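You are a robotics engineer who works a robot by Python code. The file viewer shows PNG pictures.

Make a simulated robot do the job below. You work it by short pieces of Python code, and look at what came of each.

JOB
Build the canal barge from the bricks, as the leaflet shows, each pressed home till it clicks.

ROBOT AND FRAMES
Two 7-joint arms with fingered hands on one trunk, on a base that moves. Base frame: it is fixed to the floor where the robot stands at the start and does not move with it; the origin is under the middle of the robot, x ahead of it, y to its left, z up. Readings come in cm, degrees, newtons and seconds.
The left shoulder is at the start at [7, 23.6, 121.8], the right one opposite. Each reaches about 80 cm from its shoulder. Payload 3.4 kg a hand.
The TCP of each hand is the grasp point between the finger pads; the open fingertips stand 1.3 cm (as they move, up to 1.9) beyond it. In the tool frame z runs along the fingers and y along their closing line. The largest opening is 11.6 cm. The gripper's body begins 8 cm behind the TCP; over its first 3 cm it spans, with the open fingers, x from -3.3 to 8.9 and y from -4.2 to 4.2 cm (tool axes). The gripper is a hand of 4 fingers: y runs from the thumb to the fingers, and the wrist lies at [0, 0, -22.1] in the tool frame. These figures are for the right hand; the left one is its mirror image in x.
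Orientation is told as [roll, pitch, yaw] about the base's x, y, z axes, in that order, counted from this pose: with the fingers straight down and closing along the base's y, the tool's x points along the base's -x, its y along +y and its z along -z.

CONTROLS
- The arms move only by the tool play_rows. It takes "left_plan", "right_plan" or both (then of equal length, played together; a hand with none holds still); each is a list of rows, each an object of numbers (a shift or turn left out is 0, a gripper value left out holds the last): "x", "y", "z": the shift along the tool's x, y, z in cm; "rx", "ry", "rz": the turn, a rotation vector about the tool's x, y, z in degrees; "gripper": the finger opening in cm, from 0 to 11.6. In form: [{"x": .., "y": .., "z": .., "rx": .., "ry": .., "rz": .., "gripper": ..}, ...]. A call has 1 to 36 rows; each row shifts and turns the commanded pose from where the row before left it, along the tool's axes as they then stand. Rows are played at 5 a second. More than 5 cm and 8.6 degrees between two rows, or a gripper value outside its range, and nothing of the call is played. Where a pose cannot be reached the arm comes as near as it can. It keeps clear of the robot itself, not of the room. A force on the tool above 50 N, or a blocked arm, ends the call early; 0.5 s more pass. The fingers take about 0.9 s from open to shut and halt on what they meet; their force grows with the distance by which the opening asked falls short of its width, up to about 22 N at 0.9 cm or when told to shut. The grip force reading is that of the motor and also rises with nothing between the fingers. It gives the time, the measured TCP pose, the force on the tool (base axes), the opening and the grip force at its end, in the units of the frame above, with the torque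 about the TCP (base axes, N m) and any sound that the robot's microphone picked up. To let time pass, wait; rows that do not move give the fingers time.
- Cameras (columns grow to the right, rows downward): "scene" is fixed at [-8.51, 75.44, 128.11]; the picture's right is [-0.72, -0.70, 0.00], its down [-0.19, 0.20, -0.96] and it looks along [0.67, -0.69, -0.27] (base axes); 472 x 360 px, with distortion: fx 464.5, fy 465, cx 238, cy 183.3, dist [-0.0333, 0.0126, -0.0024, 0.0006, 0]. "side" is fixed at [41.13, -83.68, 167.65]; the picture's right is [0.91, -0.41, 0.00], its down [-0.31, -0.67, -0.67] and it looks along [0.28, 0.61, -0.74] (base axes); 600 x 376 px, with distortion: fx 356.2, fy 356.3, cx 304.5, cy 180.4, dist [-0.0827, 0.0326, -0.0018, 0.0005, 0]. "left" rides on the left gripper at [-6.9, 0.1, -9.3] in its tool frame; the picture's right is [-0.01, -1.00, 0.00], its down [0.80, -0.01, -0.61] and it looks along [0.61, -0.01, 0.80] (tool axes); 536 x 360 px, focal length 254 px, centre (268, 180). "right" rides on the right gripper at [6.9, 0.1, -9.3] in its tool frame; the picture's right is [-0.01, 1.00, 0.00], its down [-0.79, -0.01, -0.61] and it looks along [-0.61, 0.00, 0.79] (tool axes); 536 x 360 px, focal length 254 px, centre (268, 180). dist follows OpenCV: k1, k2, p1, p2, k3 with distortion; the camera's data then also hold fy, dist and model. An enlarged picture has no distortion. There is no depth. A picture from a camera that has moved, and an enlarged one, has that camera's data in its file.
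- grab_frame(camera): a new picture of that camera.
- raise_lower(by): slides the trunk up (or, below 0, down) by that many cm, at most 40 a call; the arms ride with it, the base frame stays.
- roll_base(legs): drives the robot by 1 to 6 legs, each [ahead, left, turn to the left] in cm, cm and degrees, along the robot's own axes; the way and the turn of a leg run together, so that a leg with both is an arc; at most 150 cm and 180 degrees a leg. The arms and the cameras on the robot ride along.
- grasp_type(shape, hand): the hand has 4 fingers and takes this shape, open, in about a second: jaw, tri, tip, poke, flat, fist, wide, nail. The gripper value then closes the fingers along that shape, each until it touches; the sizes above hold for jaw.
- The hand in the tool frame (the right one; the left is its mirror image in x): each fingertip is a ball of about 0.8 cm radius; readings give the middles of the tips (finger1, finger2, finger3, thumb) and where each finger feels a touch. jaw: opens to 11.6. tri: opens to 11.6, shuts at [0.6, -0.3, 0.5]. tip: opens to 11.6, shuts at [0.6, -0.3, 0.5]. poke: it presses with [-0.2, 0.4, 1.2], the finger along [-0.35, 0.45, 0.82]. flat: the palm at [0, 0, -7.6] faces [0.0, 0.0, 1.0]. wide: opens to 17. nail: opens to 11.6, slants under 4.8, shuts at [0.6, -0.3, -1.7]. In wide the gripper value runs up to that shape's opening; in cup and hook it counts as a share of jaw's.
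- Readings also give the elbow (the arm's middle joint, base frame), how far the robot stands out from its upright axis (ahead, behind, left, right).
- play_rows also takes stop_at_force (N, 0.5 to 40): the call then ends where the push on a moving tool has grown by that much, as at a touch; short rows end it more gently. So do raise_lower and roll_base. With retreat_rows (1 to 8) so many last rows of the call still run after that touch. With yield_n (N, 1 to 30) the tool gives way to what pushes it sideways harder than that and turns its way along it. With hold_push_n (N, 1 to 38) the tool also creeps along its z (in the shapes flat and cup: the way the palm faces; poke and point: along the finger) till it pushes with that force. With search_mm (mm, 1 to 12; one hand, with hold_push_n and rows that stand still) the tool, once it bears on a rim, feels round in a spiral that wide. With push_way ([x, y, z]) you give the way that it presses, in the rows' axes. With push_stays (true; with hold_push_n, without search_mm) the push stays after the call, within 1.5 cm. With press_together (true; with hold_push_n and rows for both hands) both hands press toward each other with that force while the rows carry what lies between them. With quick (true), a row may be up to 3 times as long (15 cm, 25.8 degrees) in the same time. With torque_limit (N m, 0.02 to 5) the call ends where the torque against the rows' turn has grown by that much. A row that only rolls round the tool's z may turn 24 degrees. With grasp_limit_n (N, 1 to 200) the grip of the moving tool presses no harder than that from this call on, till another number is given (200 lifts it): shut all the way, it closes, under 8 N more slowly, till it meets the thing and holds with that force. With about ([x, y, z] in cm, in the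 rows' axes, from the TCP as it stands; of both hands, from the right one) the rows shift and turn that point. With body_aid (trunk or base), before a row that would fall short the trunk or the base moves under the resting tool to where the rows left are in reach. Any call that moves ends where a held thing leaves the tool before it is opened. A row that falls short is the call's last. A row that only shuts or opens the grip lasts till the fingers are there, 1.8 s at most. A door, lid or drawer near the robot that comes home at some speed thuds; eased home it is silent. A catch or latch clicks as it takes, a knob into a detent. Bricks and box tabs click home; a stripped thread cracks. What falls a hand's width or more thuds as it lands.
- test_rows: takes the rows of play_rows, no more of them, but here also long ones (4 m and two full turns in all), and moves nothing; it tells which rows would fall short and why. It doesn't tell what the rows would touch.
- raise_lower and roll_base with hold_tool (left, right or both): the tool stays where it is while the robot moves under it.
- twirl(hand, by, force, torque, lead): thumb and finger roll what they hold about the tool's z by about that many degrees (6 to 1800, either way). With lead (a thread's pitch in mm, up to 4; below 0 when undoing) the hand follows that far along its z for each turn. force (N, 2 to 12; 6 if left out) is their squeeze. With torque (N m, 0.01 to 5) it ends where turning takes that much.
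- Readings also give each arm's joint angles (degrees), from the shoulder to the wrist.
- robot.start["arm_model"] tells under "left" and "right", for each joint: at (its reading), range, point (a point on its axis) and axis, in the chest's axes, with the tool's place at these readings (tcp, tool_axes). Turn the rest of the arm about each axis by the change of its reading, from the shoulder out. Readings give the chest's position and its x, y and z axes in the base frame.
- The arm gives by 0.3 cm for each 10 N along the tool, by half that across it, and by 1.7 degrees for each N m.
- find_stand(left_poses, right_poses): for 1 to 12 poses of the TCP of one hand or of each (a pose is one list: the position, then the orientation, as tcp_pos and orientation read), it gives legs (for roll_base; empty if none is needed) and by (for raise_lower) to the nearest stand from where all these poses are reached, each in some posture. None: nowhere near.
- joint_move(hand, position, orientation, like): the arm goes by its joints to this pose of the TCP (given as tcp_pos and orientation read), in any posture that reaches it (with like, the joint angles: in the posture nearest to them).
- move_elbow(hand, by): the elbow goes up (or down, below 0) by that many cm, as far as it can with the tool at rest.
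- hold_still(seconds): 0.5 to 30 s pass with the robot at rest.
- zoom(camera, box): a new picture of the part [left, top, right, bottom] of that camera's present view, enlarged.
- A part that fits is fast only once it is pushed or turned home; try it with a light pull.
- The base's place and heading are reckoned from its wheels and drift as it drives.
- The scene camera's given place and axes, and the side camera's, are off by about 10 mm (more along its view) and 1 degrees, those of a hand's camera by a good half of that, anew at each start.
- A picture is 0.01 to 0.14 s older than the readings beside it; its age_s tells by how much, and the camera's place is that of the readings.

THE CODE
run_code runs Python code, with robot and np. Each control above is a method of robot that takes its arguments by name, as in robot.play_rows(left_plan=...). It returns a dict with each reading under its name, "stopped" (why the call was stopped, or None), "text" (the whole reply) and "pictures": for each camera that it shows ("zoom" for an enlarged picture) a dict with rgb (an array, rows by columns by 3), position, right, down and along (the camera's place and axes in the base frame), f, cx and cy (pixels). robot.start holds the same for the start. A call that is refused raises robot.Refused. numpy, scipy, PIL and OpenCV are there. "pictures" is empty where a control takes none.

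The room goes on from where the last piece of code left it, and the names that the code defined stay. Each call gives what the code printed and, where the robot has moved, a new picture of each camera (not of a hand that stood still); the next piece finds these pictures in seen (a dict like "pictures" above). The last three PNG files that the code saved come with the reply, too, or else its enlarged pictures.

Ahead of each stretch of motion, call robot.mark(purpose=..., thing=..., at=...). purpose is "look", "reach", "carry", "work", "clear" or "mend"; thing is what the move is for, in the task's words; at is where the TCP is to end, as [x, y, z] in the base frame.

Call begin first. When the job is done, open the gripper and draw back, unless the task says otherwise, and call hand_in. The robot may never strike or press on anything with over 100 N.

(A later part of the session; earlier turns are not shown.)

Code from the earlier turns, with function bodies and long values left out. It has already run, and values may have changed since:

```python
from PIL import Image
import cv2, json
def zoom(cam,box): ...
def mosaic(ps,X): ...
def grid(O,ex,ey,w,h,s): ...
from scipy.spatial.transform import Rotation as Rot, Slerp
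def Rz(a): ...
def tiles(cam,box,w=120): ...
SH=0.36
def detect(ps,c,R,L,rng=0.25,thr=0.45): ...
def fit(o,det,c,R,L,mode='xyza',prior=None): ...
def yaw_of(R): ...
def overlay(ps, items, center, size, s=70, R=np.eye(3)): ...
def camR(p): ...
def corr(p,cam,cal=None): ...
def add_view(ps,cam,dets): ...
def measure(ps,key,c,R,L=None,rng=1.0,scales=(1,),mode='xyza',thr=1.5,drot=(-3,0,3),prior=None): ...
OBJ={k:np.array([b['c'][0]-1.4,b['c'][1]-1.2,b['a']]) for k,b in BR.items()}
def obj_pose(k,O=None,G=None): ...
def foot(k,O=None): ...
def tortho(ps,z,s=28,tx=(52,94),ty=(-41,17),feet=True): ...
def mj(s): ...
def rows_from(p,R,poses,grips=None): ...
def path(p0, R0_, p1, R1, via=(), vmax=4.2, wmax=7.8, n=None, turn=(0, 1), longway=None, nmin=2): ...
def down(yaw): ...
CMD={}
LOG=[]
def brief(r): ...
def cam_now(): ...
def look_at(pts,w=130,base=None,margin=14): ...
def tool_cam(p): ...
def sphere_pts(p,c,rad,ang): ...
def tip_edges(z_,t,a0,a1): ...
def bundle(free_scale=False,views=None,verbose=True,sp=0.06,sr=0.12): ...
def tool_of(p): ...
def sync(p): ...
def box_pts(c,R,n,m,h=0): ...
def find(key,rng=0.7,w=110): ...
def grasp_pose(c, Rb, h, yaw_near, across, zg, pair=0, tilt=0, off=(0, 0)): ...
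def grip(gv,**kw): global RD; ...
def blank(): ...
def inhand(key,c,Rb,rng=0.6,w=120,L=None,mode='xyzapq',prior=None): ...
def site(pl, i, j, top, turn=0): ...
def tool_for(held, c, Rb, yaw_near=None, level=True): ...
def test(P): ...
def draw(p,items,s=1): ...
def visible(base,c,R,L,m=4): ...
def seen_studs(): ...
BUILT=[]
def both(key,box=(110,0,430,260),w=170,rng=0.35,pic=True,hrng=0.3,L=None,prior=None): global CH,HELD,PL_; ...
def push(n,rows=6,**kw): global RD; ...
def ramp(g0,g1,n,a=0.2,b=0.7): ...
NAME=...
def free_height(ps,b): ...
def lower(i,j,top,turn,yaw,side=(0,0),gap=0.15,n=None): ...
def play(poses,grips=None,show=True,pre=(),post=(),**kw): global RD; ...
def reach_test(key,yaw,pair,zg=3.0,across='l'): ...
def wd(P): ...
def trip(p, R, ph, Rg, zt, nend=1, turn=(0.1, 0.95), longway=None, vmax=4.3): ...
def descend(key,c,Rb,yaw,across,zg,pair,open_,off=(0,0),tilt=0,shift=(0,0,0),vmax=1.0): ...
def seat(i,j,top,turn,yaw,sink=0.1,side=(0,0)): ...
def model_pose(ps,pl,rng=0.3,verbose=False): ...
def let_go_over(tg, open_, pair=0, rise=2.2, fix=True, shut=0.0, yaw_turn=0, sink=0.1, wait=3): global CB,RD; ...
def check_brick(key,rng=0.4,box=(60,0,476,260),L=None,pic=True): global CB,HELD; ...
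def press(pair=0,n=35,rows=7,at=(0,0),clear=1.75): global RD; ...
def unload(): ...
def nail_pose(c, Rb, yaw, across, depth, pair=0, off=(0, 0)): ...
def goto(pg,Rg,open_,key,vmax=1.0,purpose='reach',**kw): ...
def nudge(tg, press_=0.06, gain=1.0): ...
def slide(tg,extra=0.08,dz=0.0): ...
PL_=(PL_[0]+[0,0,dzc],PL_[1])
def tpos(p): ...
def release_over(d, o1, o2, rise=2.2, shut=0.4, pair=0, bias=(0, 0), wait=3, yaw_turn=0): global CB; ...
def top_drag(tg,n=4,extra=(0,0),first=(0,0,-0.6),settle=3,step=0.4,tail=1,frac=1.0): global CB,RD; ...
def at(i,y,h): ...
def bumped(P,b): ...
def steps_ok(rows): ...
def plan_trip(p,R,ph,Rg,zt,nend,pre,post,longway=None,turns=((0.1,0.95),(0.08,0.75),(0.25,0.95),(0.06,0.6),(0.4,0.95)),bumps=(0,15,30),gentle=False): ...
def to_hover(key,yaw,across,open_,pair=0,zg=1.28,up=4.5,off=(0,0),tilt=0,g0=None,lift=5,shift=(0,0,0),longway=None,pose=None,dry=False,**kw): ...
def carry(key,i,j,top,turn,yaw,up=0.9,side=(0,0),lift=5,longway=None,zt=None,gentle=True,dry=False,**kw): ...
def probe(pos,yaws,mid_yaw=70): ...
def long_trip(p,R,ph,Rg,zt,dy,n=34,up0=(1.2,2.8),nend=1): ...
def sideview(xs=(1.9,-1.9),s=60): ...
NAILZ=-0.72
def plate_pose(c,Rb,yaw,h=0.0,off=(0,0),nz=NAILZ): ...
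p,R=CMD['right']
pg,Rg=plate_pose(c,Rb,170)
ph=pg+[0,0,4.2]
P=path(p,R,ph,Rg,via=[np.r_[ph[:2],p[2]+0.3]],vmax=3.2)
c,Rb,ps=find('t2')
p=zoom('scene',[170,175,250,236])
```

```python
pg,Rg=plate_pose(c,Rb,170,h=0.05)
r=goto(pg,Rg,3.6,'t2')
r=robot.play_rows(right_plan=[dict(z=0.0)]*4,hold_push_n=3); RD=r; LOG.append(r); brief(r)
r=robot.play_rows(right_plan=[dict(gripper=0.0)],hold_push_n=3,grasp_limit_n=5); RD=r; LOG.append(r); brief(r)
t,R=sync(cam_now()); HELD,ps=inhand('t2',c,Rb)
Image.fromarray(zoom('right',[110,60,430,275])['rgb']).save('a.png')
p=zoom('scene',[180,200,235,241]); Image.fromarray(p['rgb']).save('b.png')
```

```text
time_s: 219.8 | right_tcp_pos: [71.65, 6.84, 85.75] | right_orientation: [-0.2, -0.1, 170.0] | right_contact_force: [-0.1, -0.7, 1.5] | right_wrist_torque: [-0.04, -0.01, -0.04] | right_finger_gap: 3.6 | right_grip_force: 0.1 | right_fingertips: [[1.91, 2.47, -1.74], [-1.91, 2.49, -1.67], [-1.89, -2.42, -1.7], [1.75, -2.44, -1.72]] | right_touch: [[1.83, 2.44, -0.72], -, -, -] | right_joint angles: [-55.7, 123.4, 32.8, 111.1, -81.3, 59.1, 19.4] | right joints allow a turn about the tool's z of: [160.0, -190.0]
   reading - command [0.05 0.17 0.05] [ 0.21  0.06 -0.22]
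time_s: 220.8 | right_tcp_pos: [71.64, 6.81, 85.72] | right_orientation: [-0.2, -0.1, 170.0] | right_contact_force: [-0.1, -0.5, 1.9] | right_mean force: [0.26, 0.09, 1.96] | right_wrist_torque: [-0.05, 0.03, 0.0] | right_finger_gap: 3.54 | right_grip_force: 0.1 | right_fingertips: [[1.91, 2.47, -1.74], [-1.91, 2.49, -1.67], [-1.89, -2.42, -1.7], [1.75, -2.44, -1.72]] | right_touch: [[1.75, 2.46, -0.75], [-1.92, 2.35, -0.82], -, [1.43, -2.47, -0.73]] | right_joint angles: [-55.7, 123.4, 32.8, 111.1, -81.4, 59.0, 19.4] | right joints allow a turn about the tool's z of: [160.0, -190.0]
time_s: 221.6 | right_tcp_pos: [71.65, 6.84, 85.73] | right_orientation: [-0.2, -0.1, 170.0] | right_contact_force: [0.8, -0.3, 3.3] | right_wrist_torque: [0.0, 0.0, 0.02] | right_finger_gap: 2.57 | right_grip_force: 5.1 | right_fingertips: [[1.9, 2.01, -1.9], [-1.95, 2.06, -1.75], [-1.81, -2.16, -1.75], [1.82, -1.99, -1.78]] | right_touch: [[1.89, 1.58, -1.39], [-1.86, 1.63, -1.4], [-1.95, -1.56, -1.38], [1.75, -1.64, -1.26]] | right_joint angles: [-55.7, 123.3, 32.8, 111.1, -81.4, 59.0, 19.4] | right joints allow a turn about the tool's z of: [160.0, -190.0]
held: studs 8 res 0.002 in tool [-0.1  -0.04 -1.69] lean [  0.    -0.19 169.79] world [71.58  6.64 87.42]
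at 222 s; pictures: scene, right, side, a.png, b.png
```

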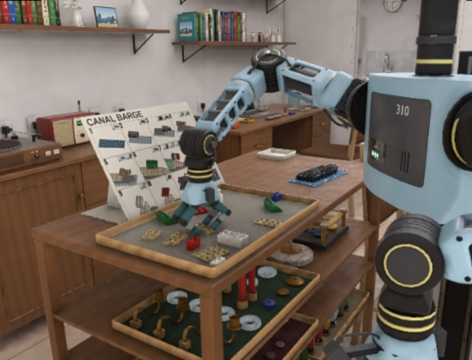

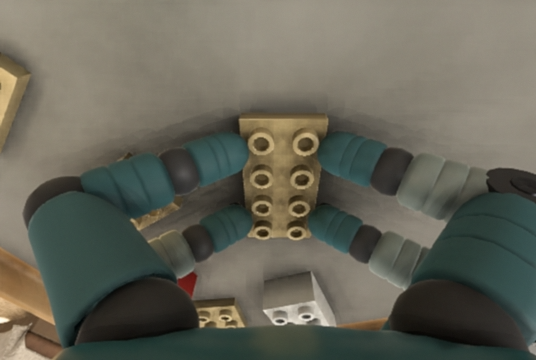

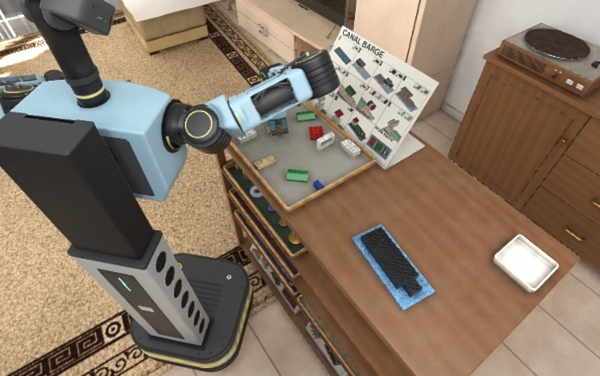

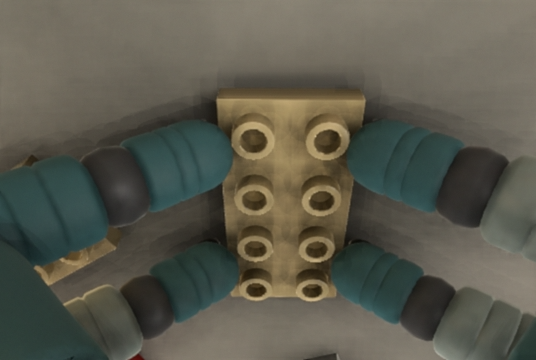

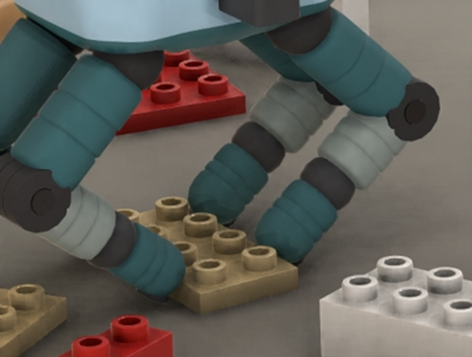

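```python
robot.mark(purpose='carry',thing=NAME['t2'],at=[80,-50.2,88.2])
r=robot.play_rows(right_plan=[dict(gripper=0.0)],grasp_limit_n=10); RD=r; LOG.append(r); brief(r)
t,R=sync(cam_now())
r=play([(t+[0,0,u],R) for u in (0.1,0.2,0.32,0.46,0.65,0.9,1.2)])
t,R=sync(cam_now()); HELD,ps=inhand('t2',t+R@HELD[0]-[0,0,0.3],R@HELD[1],rng=0.9)
Image.fromarray(zoom('right',[110,60,430,275])['rgb']).save('a.png')
p=zoom('scene',[180,200,235,241]); Image.fromarray(p['rgb']).save('b.png')
```

```text
time_s: 221.9 | right_tcp_pos: [71.65, 6.84, 85.74] | right_orientation: [-0.2, -0.1, 170.0] | right_contact_force: [0.3, 0.2, 4.0] | right_mean force: [0.82, 0.93, 2.93] | right_wrist_torque: [0.02, -0.04, 0.0] | right_finger_gap: 2.56 | right_grip_force: 4.9 | right_fingertips: [[1.9, 2.01, -1.9], [-1.98, 2.06, -1.95], [-1.86, -1.98, -1.73], [1.82, -1.99, -1.78]] | right_touch: [[1.93, 1.57, -1.4], [-1.85, 1.45, -1.4], [-1.93, -1.61, -1.39], [1.87, -1.57, -1.28]] | right_joint angles: [-55.7, 123.3, 32.8, 111.1, -81.4, 59.0, 19.4] | right joints allow a turn about the tool's z of: [160.0, -190.0]
time_s: 223.7 | right_tcp_pos: [71.71, 6.71, 86.75] | right_orientation: [-0.2, -0.1, 170.0] | right_contact_force: [0.6, 0.2, -0.6] | right_wrist_torque: [0.0, 0.03, -0.07] | right_finger_gap: 2.22 | right_grip_force: 9.7 | right_fingertips: [[1.93, 1.81, -1.88], [-1.91, 1.73, -1.77], [-1.82, -1.85, -1.79], [1.85, -1.8, -1.78]] | right_touch: [[1.91, 1.56, -0.97], [-1.89, 1.65, -1.05], [-1.81, -1.63, -1.0], [1.99, -1.53, -1.0]] | right_joint angles: [-52.2, 124.7, 30.0, 111.5, -78.9, 58.4, 18.6] | right joints allow a turn about the tool's z of: [160.0, -190.0]
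   reading - command [ 0.04  0.11 -0.2 ] [0.06 0.17 0.01]
held: studs 8 res 0.0036 in tool [-0.07 -0.03 -1.37] lean [ -0.22  -0.34 170.16] world [71.67  6.75 88.16]
at 224 s; pictures: scene, right, side, a.png, b.png
```

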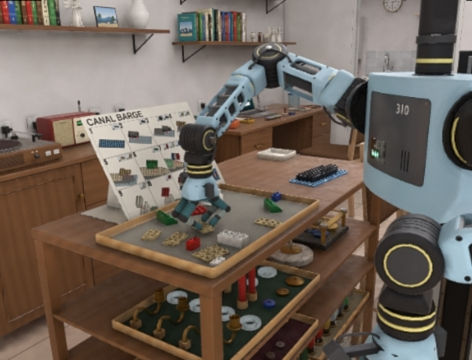

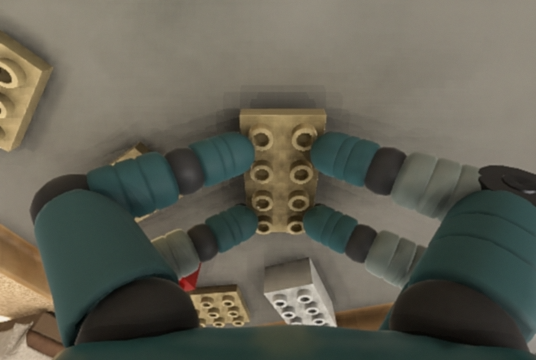

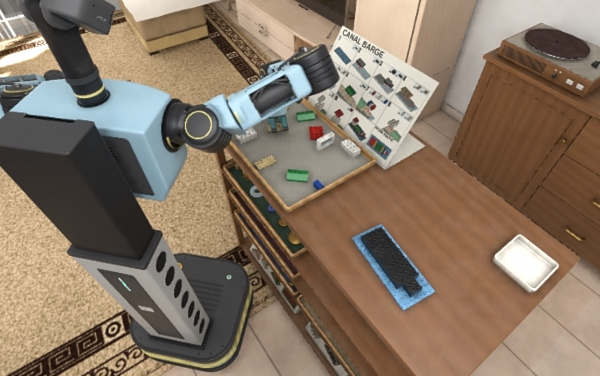

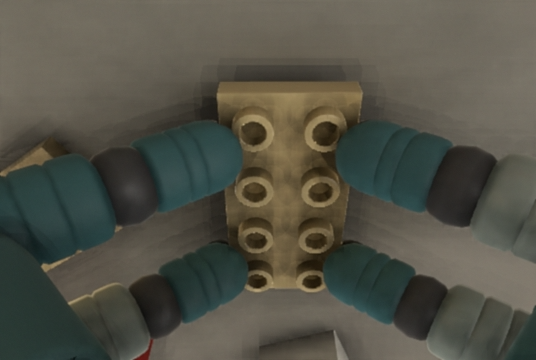

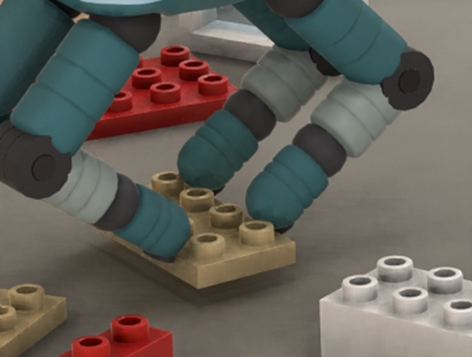

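```python
r=robot.hold_still(seconds=2.0); RD=r; LOG.append(r); brief(r)
t,R=sync(cam_now()); HELD,ps=inhand('t2',t+R@HELD[0],R@HELD[1],rng=0.5)
p=zoom('scene',[192,212,222,235]); Image.fromarray(p['rgb']).save('b.png')
Image.fromarray(zoom('right',[215,180,345,267])['rgb']).save('a.png')
```

```text
time_s: 225.7 | right_tcp_pos: [71.71, 6.71, 86.75] | right_orientation: [-0.2, -0.1, 170.0] | right_contact_force: [0.2, 0.5, -0.3] | right_mean force: [-0.07, 0.22, 0.13] | right_wrist_torque: [0.03, 0.01, -0.03] | right_finger_gap: 2.22 | right_grip_force: 9.8 | right_fingertips: [[1.93, 1.81, -1.88], [-1.91, 1.73, -1.77], [-1.82, -1.85, -1.79], [1.85, -1.8, -1.78]] | right_touch: [[1.91, 1.56, -1.02], [-1.9, 1.62, -0.97], [-1.76, -1.54, -1.06], [2.05, -1.62, -0.96]] | right_joint angles: [-52.2, 124.7, 30.0, 111.5, -78.9, 58.4, 18.6]
held: studs 8 res 0.0039 in tool [-0.08 -0.03 -1.37] lean [ -0.18  -0.37 170.19] world [71.66  6.75 88.16]
at 226 s; pictures: scene, side, b.png, a.png
```

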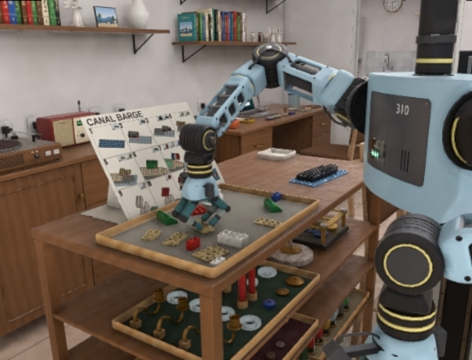

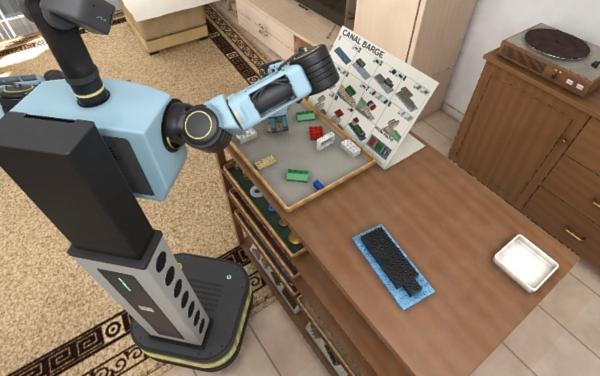

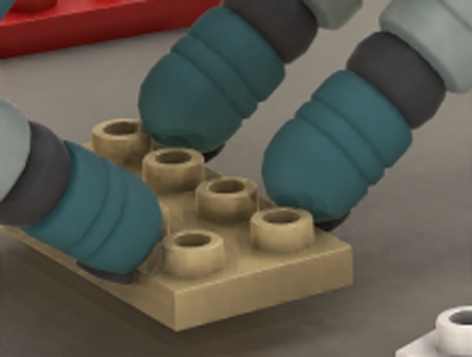

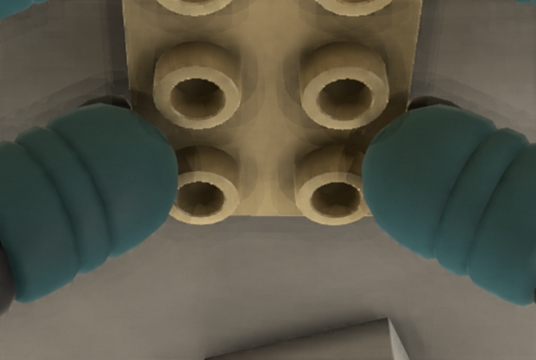

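```python
r=carry('t2',4.5,2.5,2.56,90,184,up=0.9,lift=4)
both('t2',box=(40,0,496,260))
p=zoom('scene',[285,140,355,193]); Image.fromarray(p['rgb']).save('b.png')
```

```text
turn (0.12, 0.88) bump 0 rows 21
time_s: 231.4 | right_tcp_pos: [79.93, -49.98, 89.9] | right_orientation: [0.4, 0.1, -176.0] | right_contact_force: [-0.6, 0.2, -0.3] | right_wrist_torque: [-0.03, 0.01, 0.0] | right_finger_gap: 2.02 | right_grip_force: 9.5 | right_fingertips: [[1.89, 1.53, -2.02], [-1.91, 1.73, -1.77], [-1.82, -1.85, -1.79], [1.84, -1.62, -1.87]] | right_touch: [[2.28, 1.17, -1.14], [-1.99, 1.51, -0.97], [-1.92, -1.6, -1.05], [2.31, -1.32, -1.11]] | right_joint angles: [-62.3, 32.5, 89.8, 90.5, -114.8, 104.1, -97.5] | right joints allow a turn about the tool's z of: [280.0, -70.0]
   reading - command [0.07 0.04 0.38] [-0.27  0.16  0.05]
model: studs 27 res 0.0065 moved [-0.01  0.1  -0.04] lean [  0.11   0.03 -85.73]
held: studs 8 res 0.0081 in tool [ 0.01 -0.08 -1.26] lean [   0.2    -2.29 -175.65] world [ 79.85 -49.86  91.15]
brick at i,j,top 4.481116578835667 2.56597415759087 4.161 turn [-89.92  -2.4    0.22]
at 231 s; pictures: scene, right, side, a.png, b.png
```

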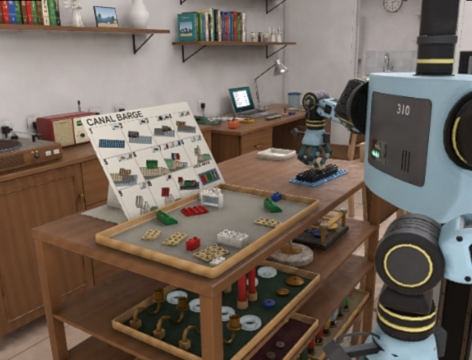

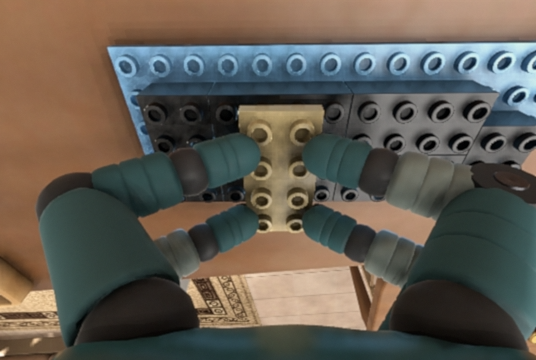

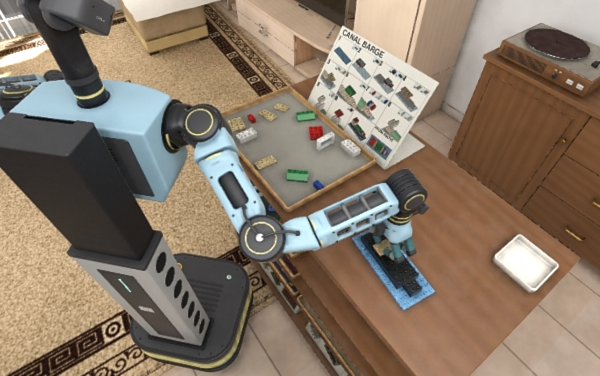

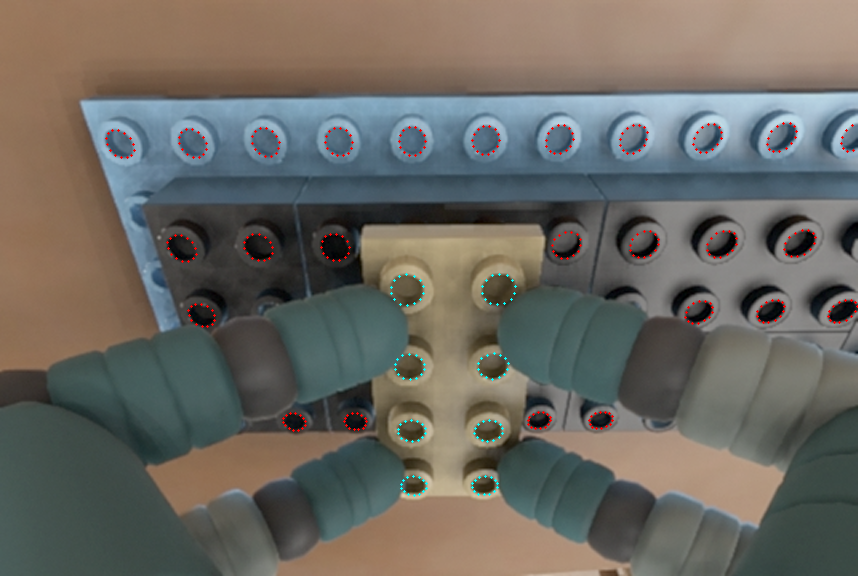

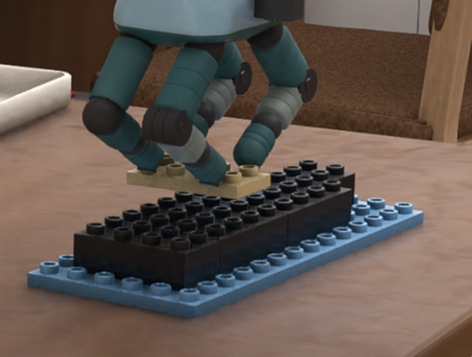

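```python
TG=(4.5,2.5,2.56,90,184)
r=seat(*TG,sink=0.12)
both('t2',box=(40,0,496,260))
p=zoom('scene',[285,140,355,193]); Image.fromarray(p['rgb']).save('b.png')
```

```text
time_s: 232.7 | right_tcp_pos: [79.83, -50.1, 88.51] | right_orientation: [0.1, 2.6, -176.1] | right_contact_force: [1.4, 0.4, 3.2] | right_wrist_torque: [0.02, 0.06, -0.01] | right_finger_gap: 2.02 | right_grip_force: 9.5 | right_fingertips: [[1.89, 1.53, -2.02], [-1.91, 1.73, -1.77], [-1.82, -1.85, -1.79], [1.84, -1.62, -1.87]] | right_touch: [[2.26, 1.16, -1.14], [-1.87, 1.46, -0.98], [-1.97, -1.61, -1.05], [2.28, -1.3, -0.98]] | right_joint angles: [-56.8, 29.8, 90.1, 92.0, -119.4, 104.1, -99.9] | right joints allow a turn about the tool's z of: [280.0, -70.0]
   reading - command [ 0.03 -0.13  0.01] [-0.01 -0.03  0.13]
model: studs 25 res 0.0054 moved [ 0.01 -0.18 -0.04] lean [  0.08   0.03 -85.64]
held: studs 7 res 0.0068 in tool [ 0.02 -0.08 -1.28] lean [   0.16    0.19 -175.74] world [ 79.73 -50.08  89.86]
brick at i,j,top 4.504200661666653 2.4868432055371894 2.915 turn [-90.1    0.11   0.19]
at 233 s; pictures: scene, right, side, a.png, b.png
```

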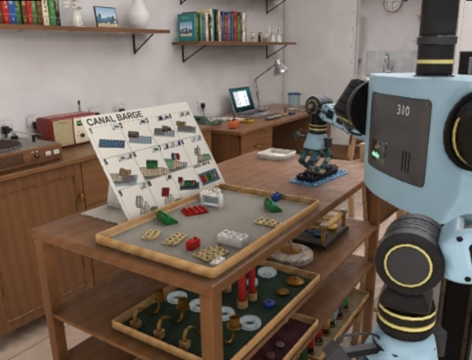

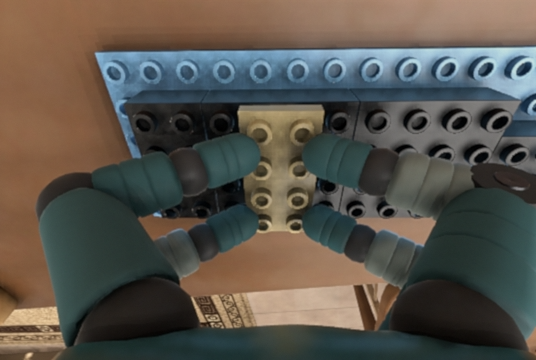

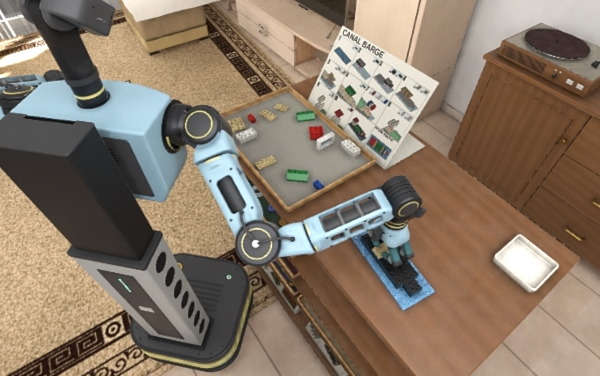

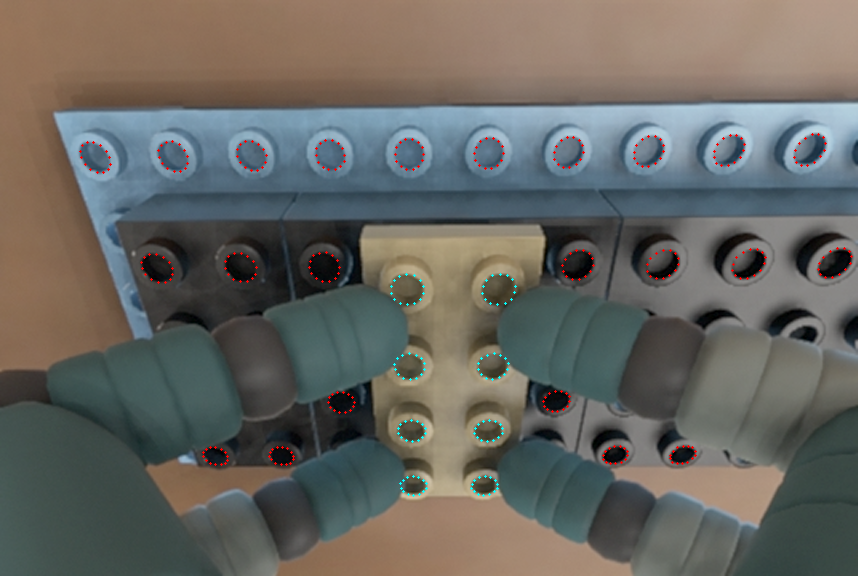

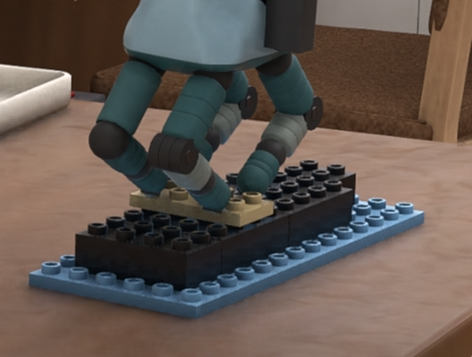

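```python
robot.mark(purpose='work',thing=NAME['t2'],at=[79.8,-50.1,88.0])
r=push(38,10)
t,R=sync(cam_now()); CB=site(PL_,4.5,2.5,2.6,90); check_brick('t2',rng=0.3,box=(40,0,496,260))
p=zoom('scene',[285,140,355,193]); Image.fromarray(p['rgb']).save('b.png')
```

```text
time_s: 234.9 | right_tcp_pos: [79.63, -49.93, 88.01] | right_orientation: [0.0, 3.0, -175.9] | right_contact_force: [-1.4, -1.4, 37.0] | right_mean force: [0.88, -1.58, 26.67] | right_wrist_torque: [0.21, 0.01, 0.07] | right_finger_gap: 2.17 | right_grip_force: 10.1 | right_fingertips: [[1.92, 1.57, -2.02], [-1.97, 1.75, -2.04], [-1.97, -1.52, -2.06], [1.94, -1.58, -2.0]] | right_touch: [[2.22, 1.27, -1.35], [-2.12, 1.59, -1.25], [-1.78, -1.51, -1.24], [1.59, -1.25, -1.19]] | right_joint angles: [-56.5, 30.3, 88.7, 90.2, -119.7, 102.2, -100.7] | right joints allow a turn about the tool's z of: [290.0, -70.0] | heard: click
model: studs 24 res 0.0058 moved [-0.01  0.08 -0.07] lean [  0.03  -0.01 -85.72]
held: studs 8 res 0.0066 in tool [ 0.03 -0.02 -1.49] lean [0.11 0.65 4.15] world [ 79.72 -50.    89.4 ]
brick at i,j,top 4.501865951064775 2.4851915255829287 2.526 turn [89.87  0.69  0.12]
at 235 s; pictures: scene, right, side, a.png, b.png
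```

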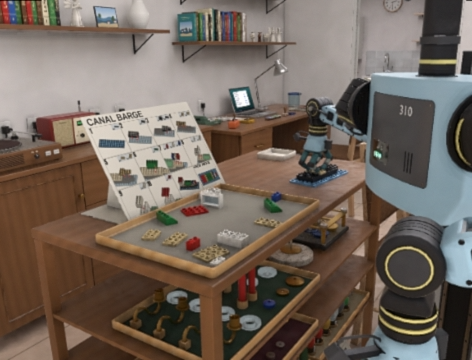

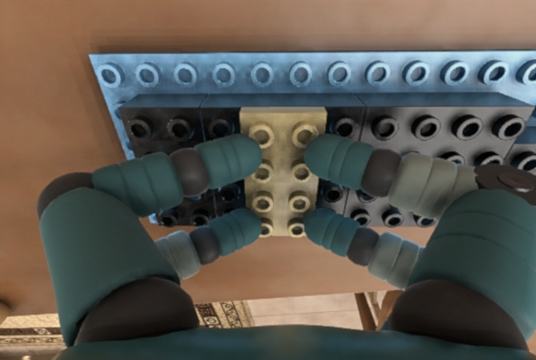

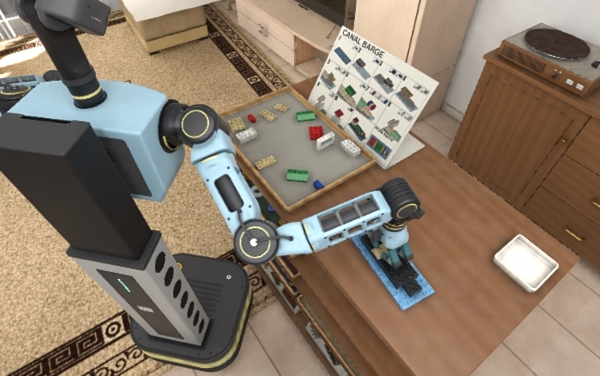

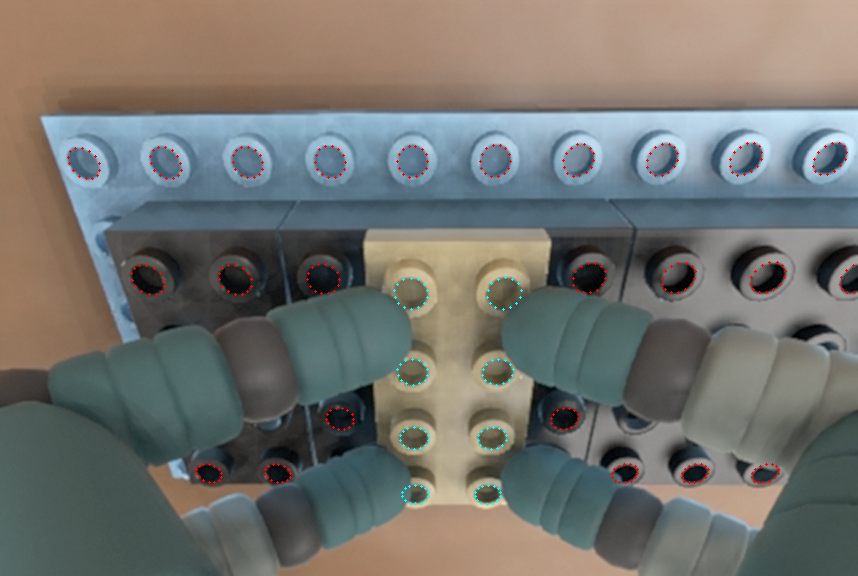

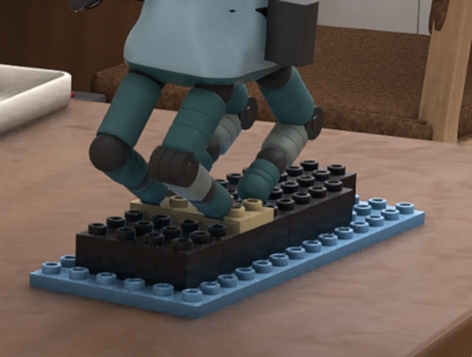

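```python
BUILT.append(dict(key='t2',i=(4,5),j=(1,4),top=2.56))
TIPZ=-1.72
def grasp_pose(c,Rb,h,yaw_near,across,zg,pair=0,tilt=0,off=(0,0)):
    a=yaw_of(Rb)+(0 if across=='w' else 90); a+=180*np.round((yaw_near-a)/180)
    R=down(a)@Rot.from_euler('y',tilt,degrees=True).as_matrix()
    g=c+Rb@np.array([off[0],off[1],0])+np.array([0,0,-SH-h+zg])
    return g-R@np.array([1.9*pair,0,TIPZ]),R
def leave_to(key,pg,Rg,open_,up=4.5,g0=None,let_go=None,lift=5,shift=(0,0,0),longway=None,dry=False,purpose='reach',**kw):
    ph=pg+[0,0,up]+np.array(shift); pa,R=sync(cam_now()); unload(); p,R=CMD['right']; pre=[]; gs=[]
    if let_go is not None:
        pre=[(p+(pa-p)*s_,R) for s_ in (.45,.8,.95)]; gs=[let_go]*3; p=pa; g0=let_go
    P=plan_trip(p,R,ph,Rg,max(p[2],ph[2])+lift,1,pre,[(pg,Rg)],longway,**kw)
    if dry: return P
    robot.mark(purpose=purpose,thing=NAME[key],at=pg.round(1).tolist())
    return play(pre+P,gs+ramp(g0,open_,len(P)))
KEY='r12'; c,Rb=obj_pose('r12'); pg,Rg=grasp_pose(c,Rb,1.92,192,'l',1.2,1,-15)
r=leave_to('r12',pg,Rg,4.4,let_go=3.8,lift=4)
c,Rb,ps=find('r12')
Image.fromarray(zoom('right',[90,0,450,242])['rgb']).save('a.png')
```

```text
turn (0.1, 0.95) bump 0 rows 26
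time_s: 241.4 | right_tcp_pos: [63.11, 14.3, 91.42] | right_orientation: [-0.5, -15.2, -168.0] | right_contact_force: [-0.4, 0.3, -0.3] | right_wrist_torque: [0.01, -0.01, -0.02] | right_finger_gap: 4.37 | right_grip_force: 0.1 | right_fingertips: [[1.95, 2.73, -1.52], [-1.9, 2.68, -1.4], [-1.88, -2.7, -1.47], [2.0, -2.82, -1.45]] | right_joint angles: [-59.8, 138.9, 44.0, 99.4, -52.8, 64.8, -8.4] | right joints allow a turn about the tool's z of: [190.0, -160.0]
   reading - command [ 0.14 -0.02  0.47] [ 0.43  0.3  -0.21]
r12 studs 2 at [65.29 14.86 88.7 ] yaw -77.98 vs map [0.09 0.07 0.  ] -0.05 res 0.0
at 241 s; pictures: scene, right, side, a.png
```

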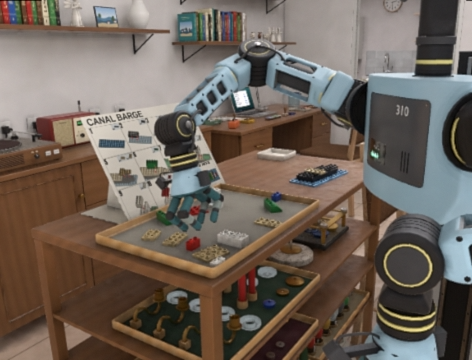

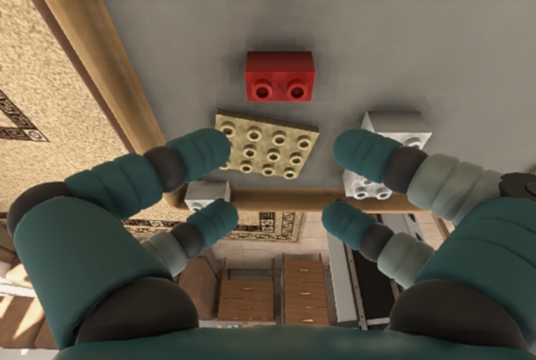

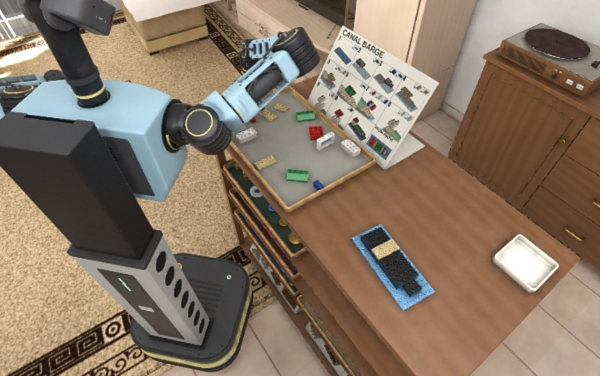

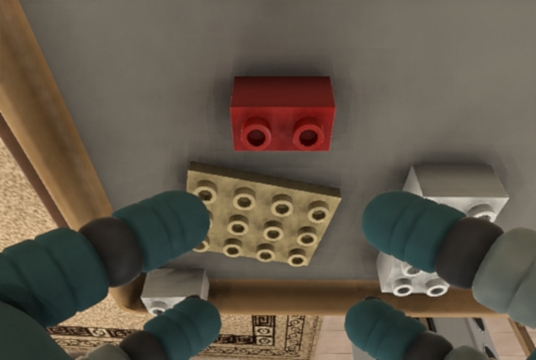

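```python
pg,Rg=grasp_pose(c,Rb,1.92,192,'l',1.36,1,-15)
r=goto(pg,Rg,4.3,'r12')
r=grip(2.3)
HELD,ps=inhand('r12',c,Rb,prior=[0,0,0.05,0,0.02,0.02])
Image.fromarray(zoom('right',[110,60,430,275])['rgb']).save('a.png')
```

```text
time_s: 243.2 | right_tcp_pos: [62.9, 14.4, 86.73] | right_orientation: [-0.2, -15.1, -167.5] | right_contact_force: [0.1, 0.2, -0.1] | right_wrist_torque: [-0.01, -0.01, -0.01] | right_finger_gap: 4.37 | right_grip_force: 0.2 | right_fingertips: [[1.95, 2.73, -1.52], [-1.9, 2.68, -1.4], [-1.89, -2.88, -1.45], [2.0, -2.82, -1.45]] | right_joint angles: [-65.4, 141.3, 42.2, 97.3, -54.6, 59.4, -9.6] | right joints allow a turn about the tool's z of: [180.0, -160.0]
   reading - command [-0.16  0.01  0.12] [0.17 0.14 0.42]
time_s: 244.5 | right_tcp_pos: [62.9, 14.4, 86.72] | right_orientation: [-0.3, -15.1, -167.5] | right_contact_force: [-0.3, -0.3, -1.0] | right_mean force: [-0.14, 0.09, -0.07] | right_wrist_torque: [-0.01, -0.01, -0.02] | right_finger_gap: 2.43 | right_grip_force: 7.2 | right_fingertips: [[1.84, 2.28, -1.82], [-1.96, 1.49, -2.17], [-1.88, -1.31, -2.22], [1.93, -2.05, -1.8]] | right_touch: [[1.9, 1.64, -1.88], -, -, [1.91, -1.47, -1.9]] | right_joint angles: [-65.4, 141.3, 42.2, 97.4, -54.6, 59.4, -9.6] | right joints allow a turn about the tool's z of: [180.0, -160.0]
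held: studs 2 res 0.0001 in tool [ 1.8   0.11 -2.75] lean [ -0.    -0.01 -77.04] world [65.44 14.78 88.94]
at 245 s; pictures: scene, right, side, a.png
```

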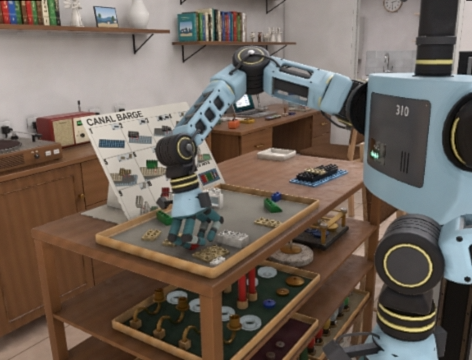

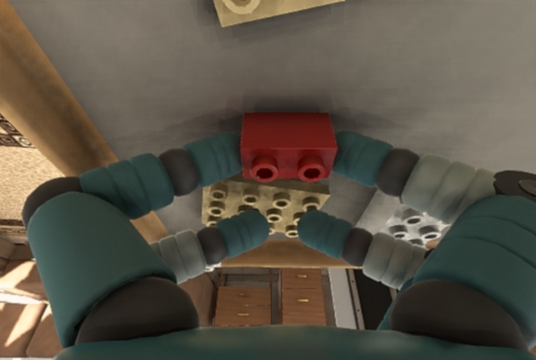

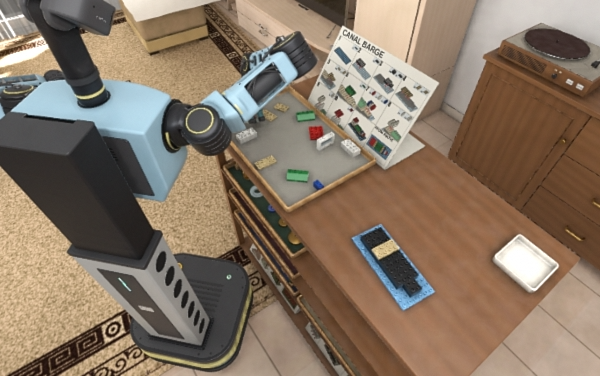

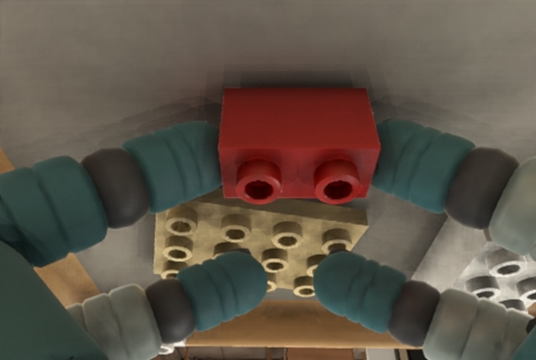

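```python
t,R=sync(cam_now()); cb=t+R@HELD[0]; Rb_=R@HELD[1]
ct=np.array([72.5,3.0,88.70]); Rt=Rz(22)@Rb_; R2=Rz(22)@R; p2=ct-R2@HELD[0]
P=path(t,R,p2,R2,via=[t+[0,0,4.5],p2+[0,0,4.5],p2+[0,0,3]],vmax=2.2,turn=(0.2,0.8)); P=P+[P[-1]]; test(P)
robot.mark(purpose='carry',thing=NAME['r12'],at=p2.round(1).tolist())
r=play(P)
t,R=sync(cam_now()); HELD,ps=inhand('r12',t+R@HELD[0],R@HELD[1],prior=[0,0,0.05,0,0.02,0.02])
Image.fromarray(zoom('right',[110,60,430,275])['rgb']).save('a.png')
```

```text
['every row is in reach', 'right fingertips at the last pose, as now bent (base frame): [[73.6, 1.1, 87.7], [70.2, -0.2, 89.1], [68.6, 2.1, 89.1], [71.2, 4.7, 87.7]]']
time_s: 247.4 | right_tcp_pos: [70.54, 1.76, 86.53] | right_orientation: [0.0, -15.0, -145.9] | right_contact_force: [-0.9, 0.9, 2.1] | right_wrist_torque: [0.0, -0.06, -0.01] | right_finger_gap: 2.41 | right_grip_force: 2.8 | right_fingertips: [[1.92, 2.27, -1.69], [-1.96, 1.81, -1.93], [-1.91, -1.64, -1.92], [1.93, -2.05, -1.8]] | right_touch: [[1.9, 1.66, -1.69], -, -, [1.91, -1.41, -1.77]] | right_joint angles: [-52.1, 120.5, 27.9, 107.5, -65.5, 68.0, -38.8] | right joints allow a turn about the tool's z of: [230.0, -130.0]
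   reading - command [0.12 0.05 0.02] [-0.09 -0.08 -0.31]
held: studs 2 res 0.0 in tool [ 1.79  0.13 -2.75] lean [ -0.14  -0.13 -56.38] world [72.59  3.02 88.72]
at 247 s; pictures: scene, right, side, a.png
```

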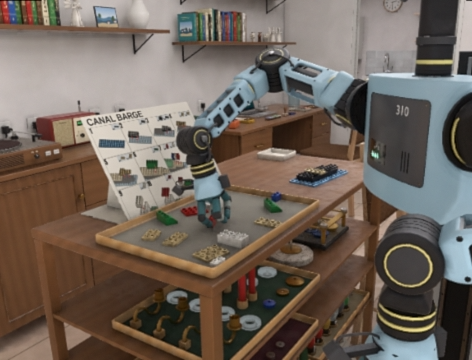

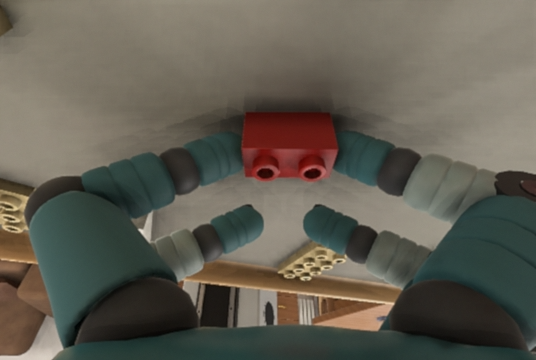

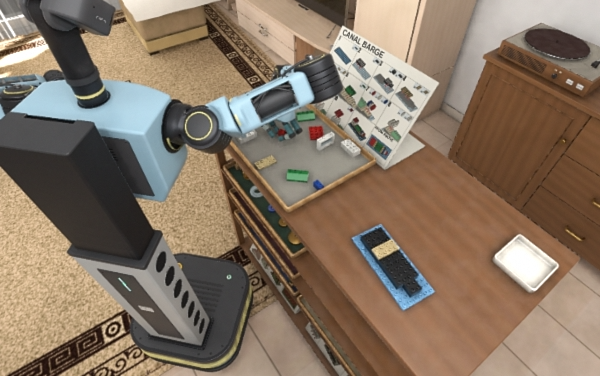

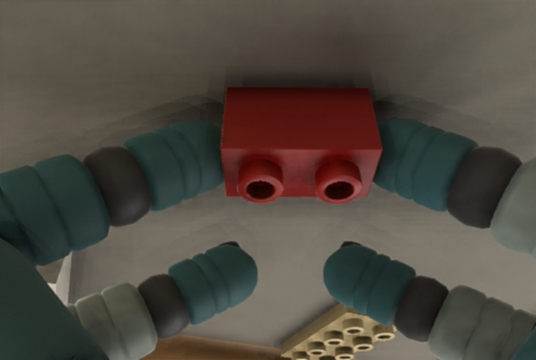

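```python
OBJ['r12']=np.array([72.59,3.02,-56.4])
KEY='t1'; c,Rb=obj_pose('t1'); pg,Rg=plate_pose(c,Rb,113); ph=pg+[0,0,4.2]
t,R=sync(cam_now())
pre=[(t,R),(t+[0,0,.08],R),(t+[0,0,.12],R),(t+[0,0,1.0],R),(t+[0,0,2.4],R)]; p1=pre[-1][0]
P=path(p1,R,ph,Rg,via=[p1+[0,0,2.5]],vmax=3.0,wmax=8.2); test(pre+P+[(pg,Rg)]); print(len(P),steps_ok(rows_from(t,R,pre+P)))
robot.mark(purpose='reach',thing=NAME['t1'],at=pg.round(1).tolist())
r=play(pre+P,[4.3]*5+ramp(4.3,3.6,len(P),0.3,0.5))
c,Rb,ps=find('t1')
Image.fromarray(zoom('right',[40,0,496,306])['rgb']).save('a.png')
```

```text
['every row is in reach', 'right fingertips at the last pose, as now bent (base frame): [[69.8, 12.4, 87.3], [68.8, 16.0, 87.5], [71.9, 17.4, 87.5], [73.8, 14.1, 87.4]]']
19 True
time_s: 253.5 | right_tcp_pos: [71.18, 14.92, 89.84] | right_orientation: [-0.1, 0.0, 113.6] | right_contact_force: [-0.5, -0.3, -0.1] | right_wrist_torque: [-0.03, -0.01, -0.01] | right_finger_gap: 3.69 | right_grip_force: 0.1 | right_fingertips: [[1.93, 2.5, -1.65], [-1.9, 2.54, -1.53], [-1.88, -2.53, -1.75], [1.93, -2.61, -1.7]] | right_joint angles: [-55.5, 142.4, 34.4, 96.5, -62.7, 58.4, 70.5] | right joints allow a turn about the tool's z of: [100.0, -240.0]
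   reading - command [-0.15 -0.14 -0.06] [ 0.04 -0.09  0.3 ]
t1 studs 8 at [71.36 15.13 87.45] yaw -66.66 vs map [0.03 0.07 0.03] 0.03 res 0.0017
at 253 s; pictures: scene, right, side, a.png
```

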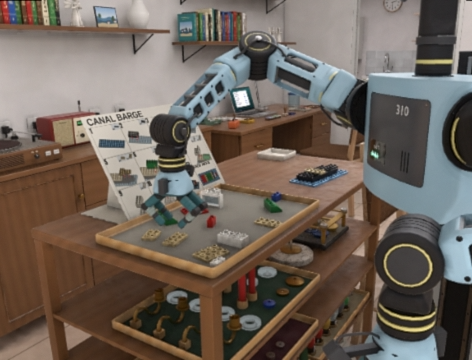

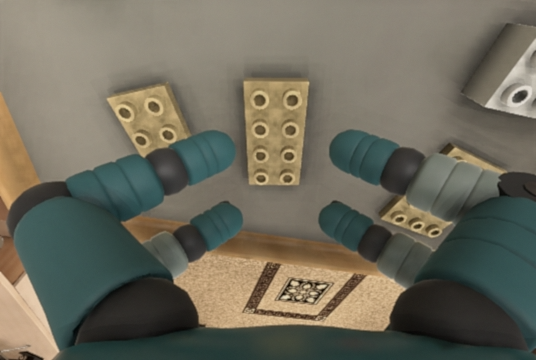

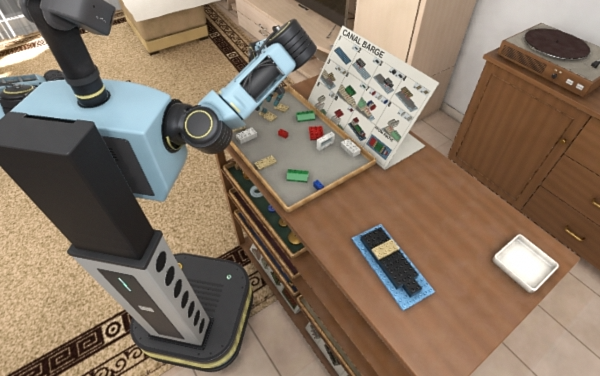

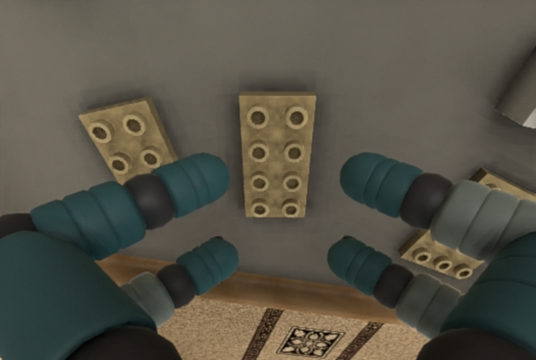

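```python
def nail_pick(key,c,Rb,yaw,open_,lim=6,off=(0,0),nz=NAILZ,lift=(0.1,0.2,0.32,0.46,0.65,0.9,1.2),h=0.03,to=None):
    global RD,HELD
    pg,Rg=plate_pose(c,Rb,yaw,h=h,off=off,nz=nz)
    r=goto(pg,Rg,open_,key)
    if r['right_contact_force'][2]<1.5: r=push(3,3)
    r=robot.play_rows(right_plan=[dict(gripper=0.0)],hold_push_n=3,grasp_limit_n=lim); RD=r; LOG.append(r); brief(r)
    t,R=sync(cam_now()); HELD,ps=inhand(key,c,Rb)
    if not lift: return
    robot.mark(purpose='carry',thing=NAME[key],at=to)
    r=play([(t+[0,0,u],R) for u in lift])
    t,R=sync(cam_now()); HELD,ps=inhand(key,t+R@HELD[0]-[0,0,0.3],R@HELD[1],rng=0.9)
nail_pick('t1',c,Rb,113,3.7,lim=6,to=[80,-53.3,88.5])
Image.fromarray(zoom('right',[110,60,430,275])['rgb']).save('a.png')
p=zoom('scene',[150,210,200,248]); Image.fromarray(p['rgb']).save('b.png')
```

```text
time_s: 255.0 | right_tcp_pos: [71.4, 15.12, 85.79] | right_orientation: [0.0, -0.3, 113.2] | right_contact_force: [0.1, -0.7, 1.2] | right_wrist_torque: [-0.01, 0.01, 0.0] | right_finger_gap: 3.68 | right_grip_force: 0.1 | right_fingertips: [[1.93, 2.5, -1.65], [-1.9, 2.54, -1.53], [-1.88, -2.53, -1.75], [1.93, -2.61, -1.7]] | right_touch: [-, [-1.7, 2.37, -0.68], -, -] | right_joint angles: [-62.0, 143.5, 34.3, 93.8, -65.1, 53.9, 71.3] | right joints allow a turn about the tool's z of: [100.0, -240.0]
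   reading - command [ 0.04 -0.01  0.03] [ 0.28  0.12 -0.14]
time_s: 255.9 | right_tcp_pos: [71.37, 15.11, 85.75] | right_orientation: [0.0, -0.2, 113.1] | right_contact_force: [-0.1, -0.3, 1.9] | right_mean force: [0.05, 0.53, 2.45] | right_wrist_torque: [-0.01, 0.0, -0.04] | right_finger_gap: 3.55 | right_grip_force: 0.1 | right_fingertips: [[1.92, 2.47, -1.77], [-1.91, 2.52, -1.63], [-1.88, -2.53, -1.75], [1.92, -2.46, -1.67]] | right_touch: [[2.06, 2.41, -0.68], [-1.65, 2.47, -0.71], [-1.63, -2.34, -0.7], [2.2, -2.39, -0.63]] | right_joint angles: [-62.1, 143.5, 34.4, 93.8, -65.2, 53.8, 71.3] | right joints allow a turn about the tool's z of: [100.0, -240.0]
time_s: 257.0 | right_tcp_pos: [71.36, 15.14, 85.77] | right_orientation: [-0.1, -0.2, 113.1] | right_contact_force: [0.6, -0.5, 3.5] | right_wrist_torque: [-0.03, 0.0, 0.0] | right_finger_gap: 2.53 | right_grip_force: 4.8 | right_fingertips: [[1.86, 1.97, -1.83], [-1.88, 1.98, -1.8], [-1.87, -1.92, -1.78], [1.87, -2.04, -1.85]] | right_touch: [[1.91, 1.64, -1.35], [-1.92, 1.58, -1.29], [-1.85, -1.49, -1.32], [1.97, -1.55, -1.48]] | right_joint angles: [-62.1, 143.6, 34.4, 93.8, -65.2, 53.8, 71.4] | right joints allow a turn about the tool's z of: [100.0, -240.0]
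held: studs 8 res 0.0016 in tool [ 0.06 -0.01 -1.67] lean [ -0.03   0.34 -66.39] world [71.37 15.02 87.51]
time_s: 259.0 | right_tcp_pos: [71.47, 15.05, 86.85] | right_orientation: [0.0, -0.2, 113.1] | right_contact_force: [0.2, 0.5, -0.2] | right_wrist_torque: [-0.03, -0.02, 0.02] | right_finger_gap: 2.19 | right_grip_force: 5.8 | right_fingertips: [[1.86, 1.85, -1.93], [-1.88, 1.84, -1.77], [-1.88, -1.8, -1.83], [1.92, -1.79, -1.77]] | right_touch: [[1.42, 1.58, -1.02], [-2.32, 1.64, -1.08], [-1.89, -1.65, -0.97], [1.92, -1.62, -1.02]] | right_joint angles: [-60.5, 143.2, 34.4, 94.4, -64.6, 55.0, 71.2] | right joints allow a turn about the tool's z of: [100.0, -240.0]
   reading - command [ 0.14 -0.03 -0.19] [-0.13 -0.   -0.05]
held: studs 8 res 0.004 in tool [ 0.05 -0.01 -1.43] lean [ -0.01   0.73 -66.6 ] world [71.51 15.05 88.3 ]
at 259 s; pictures: scene, right, side, a.png, b.png
```

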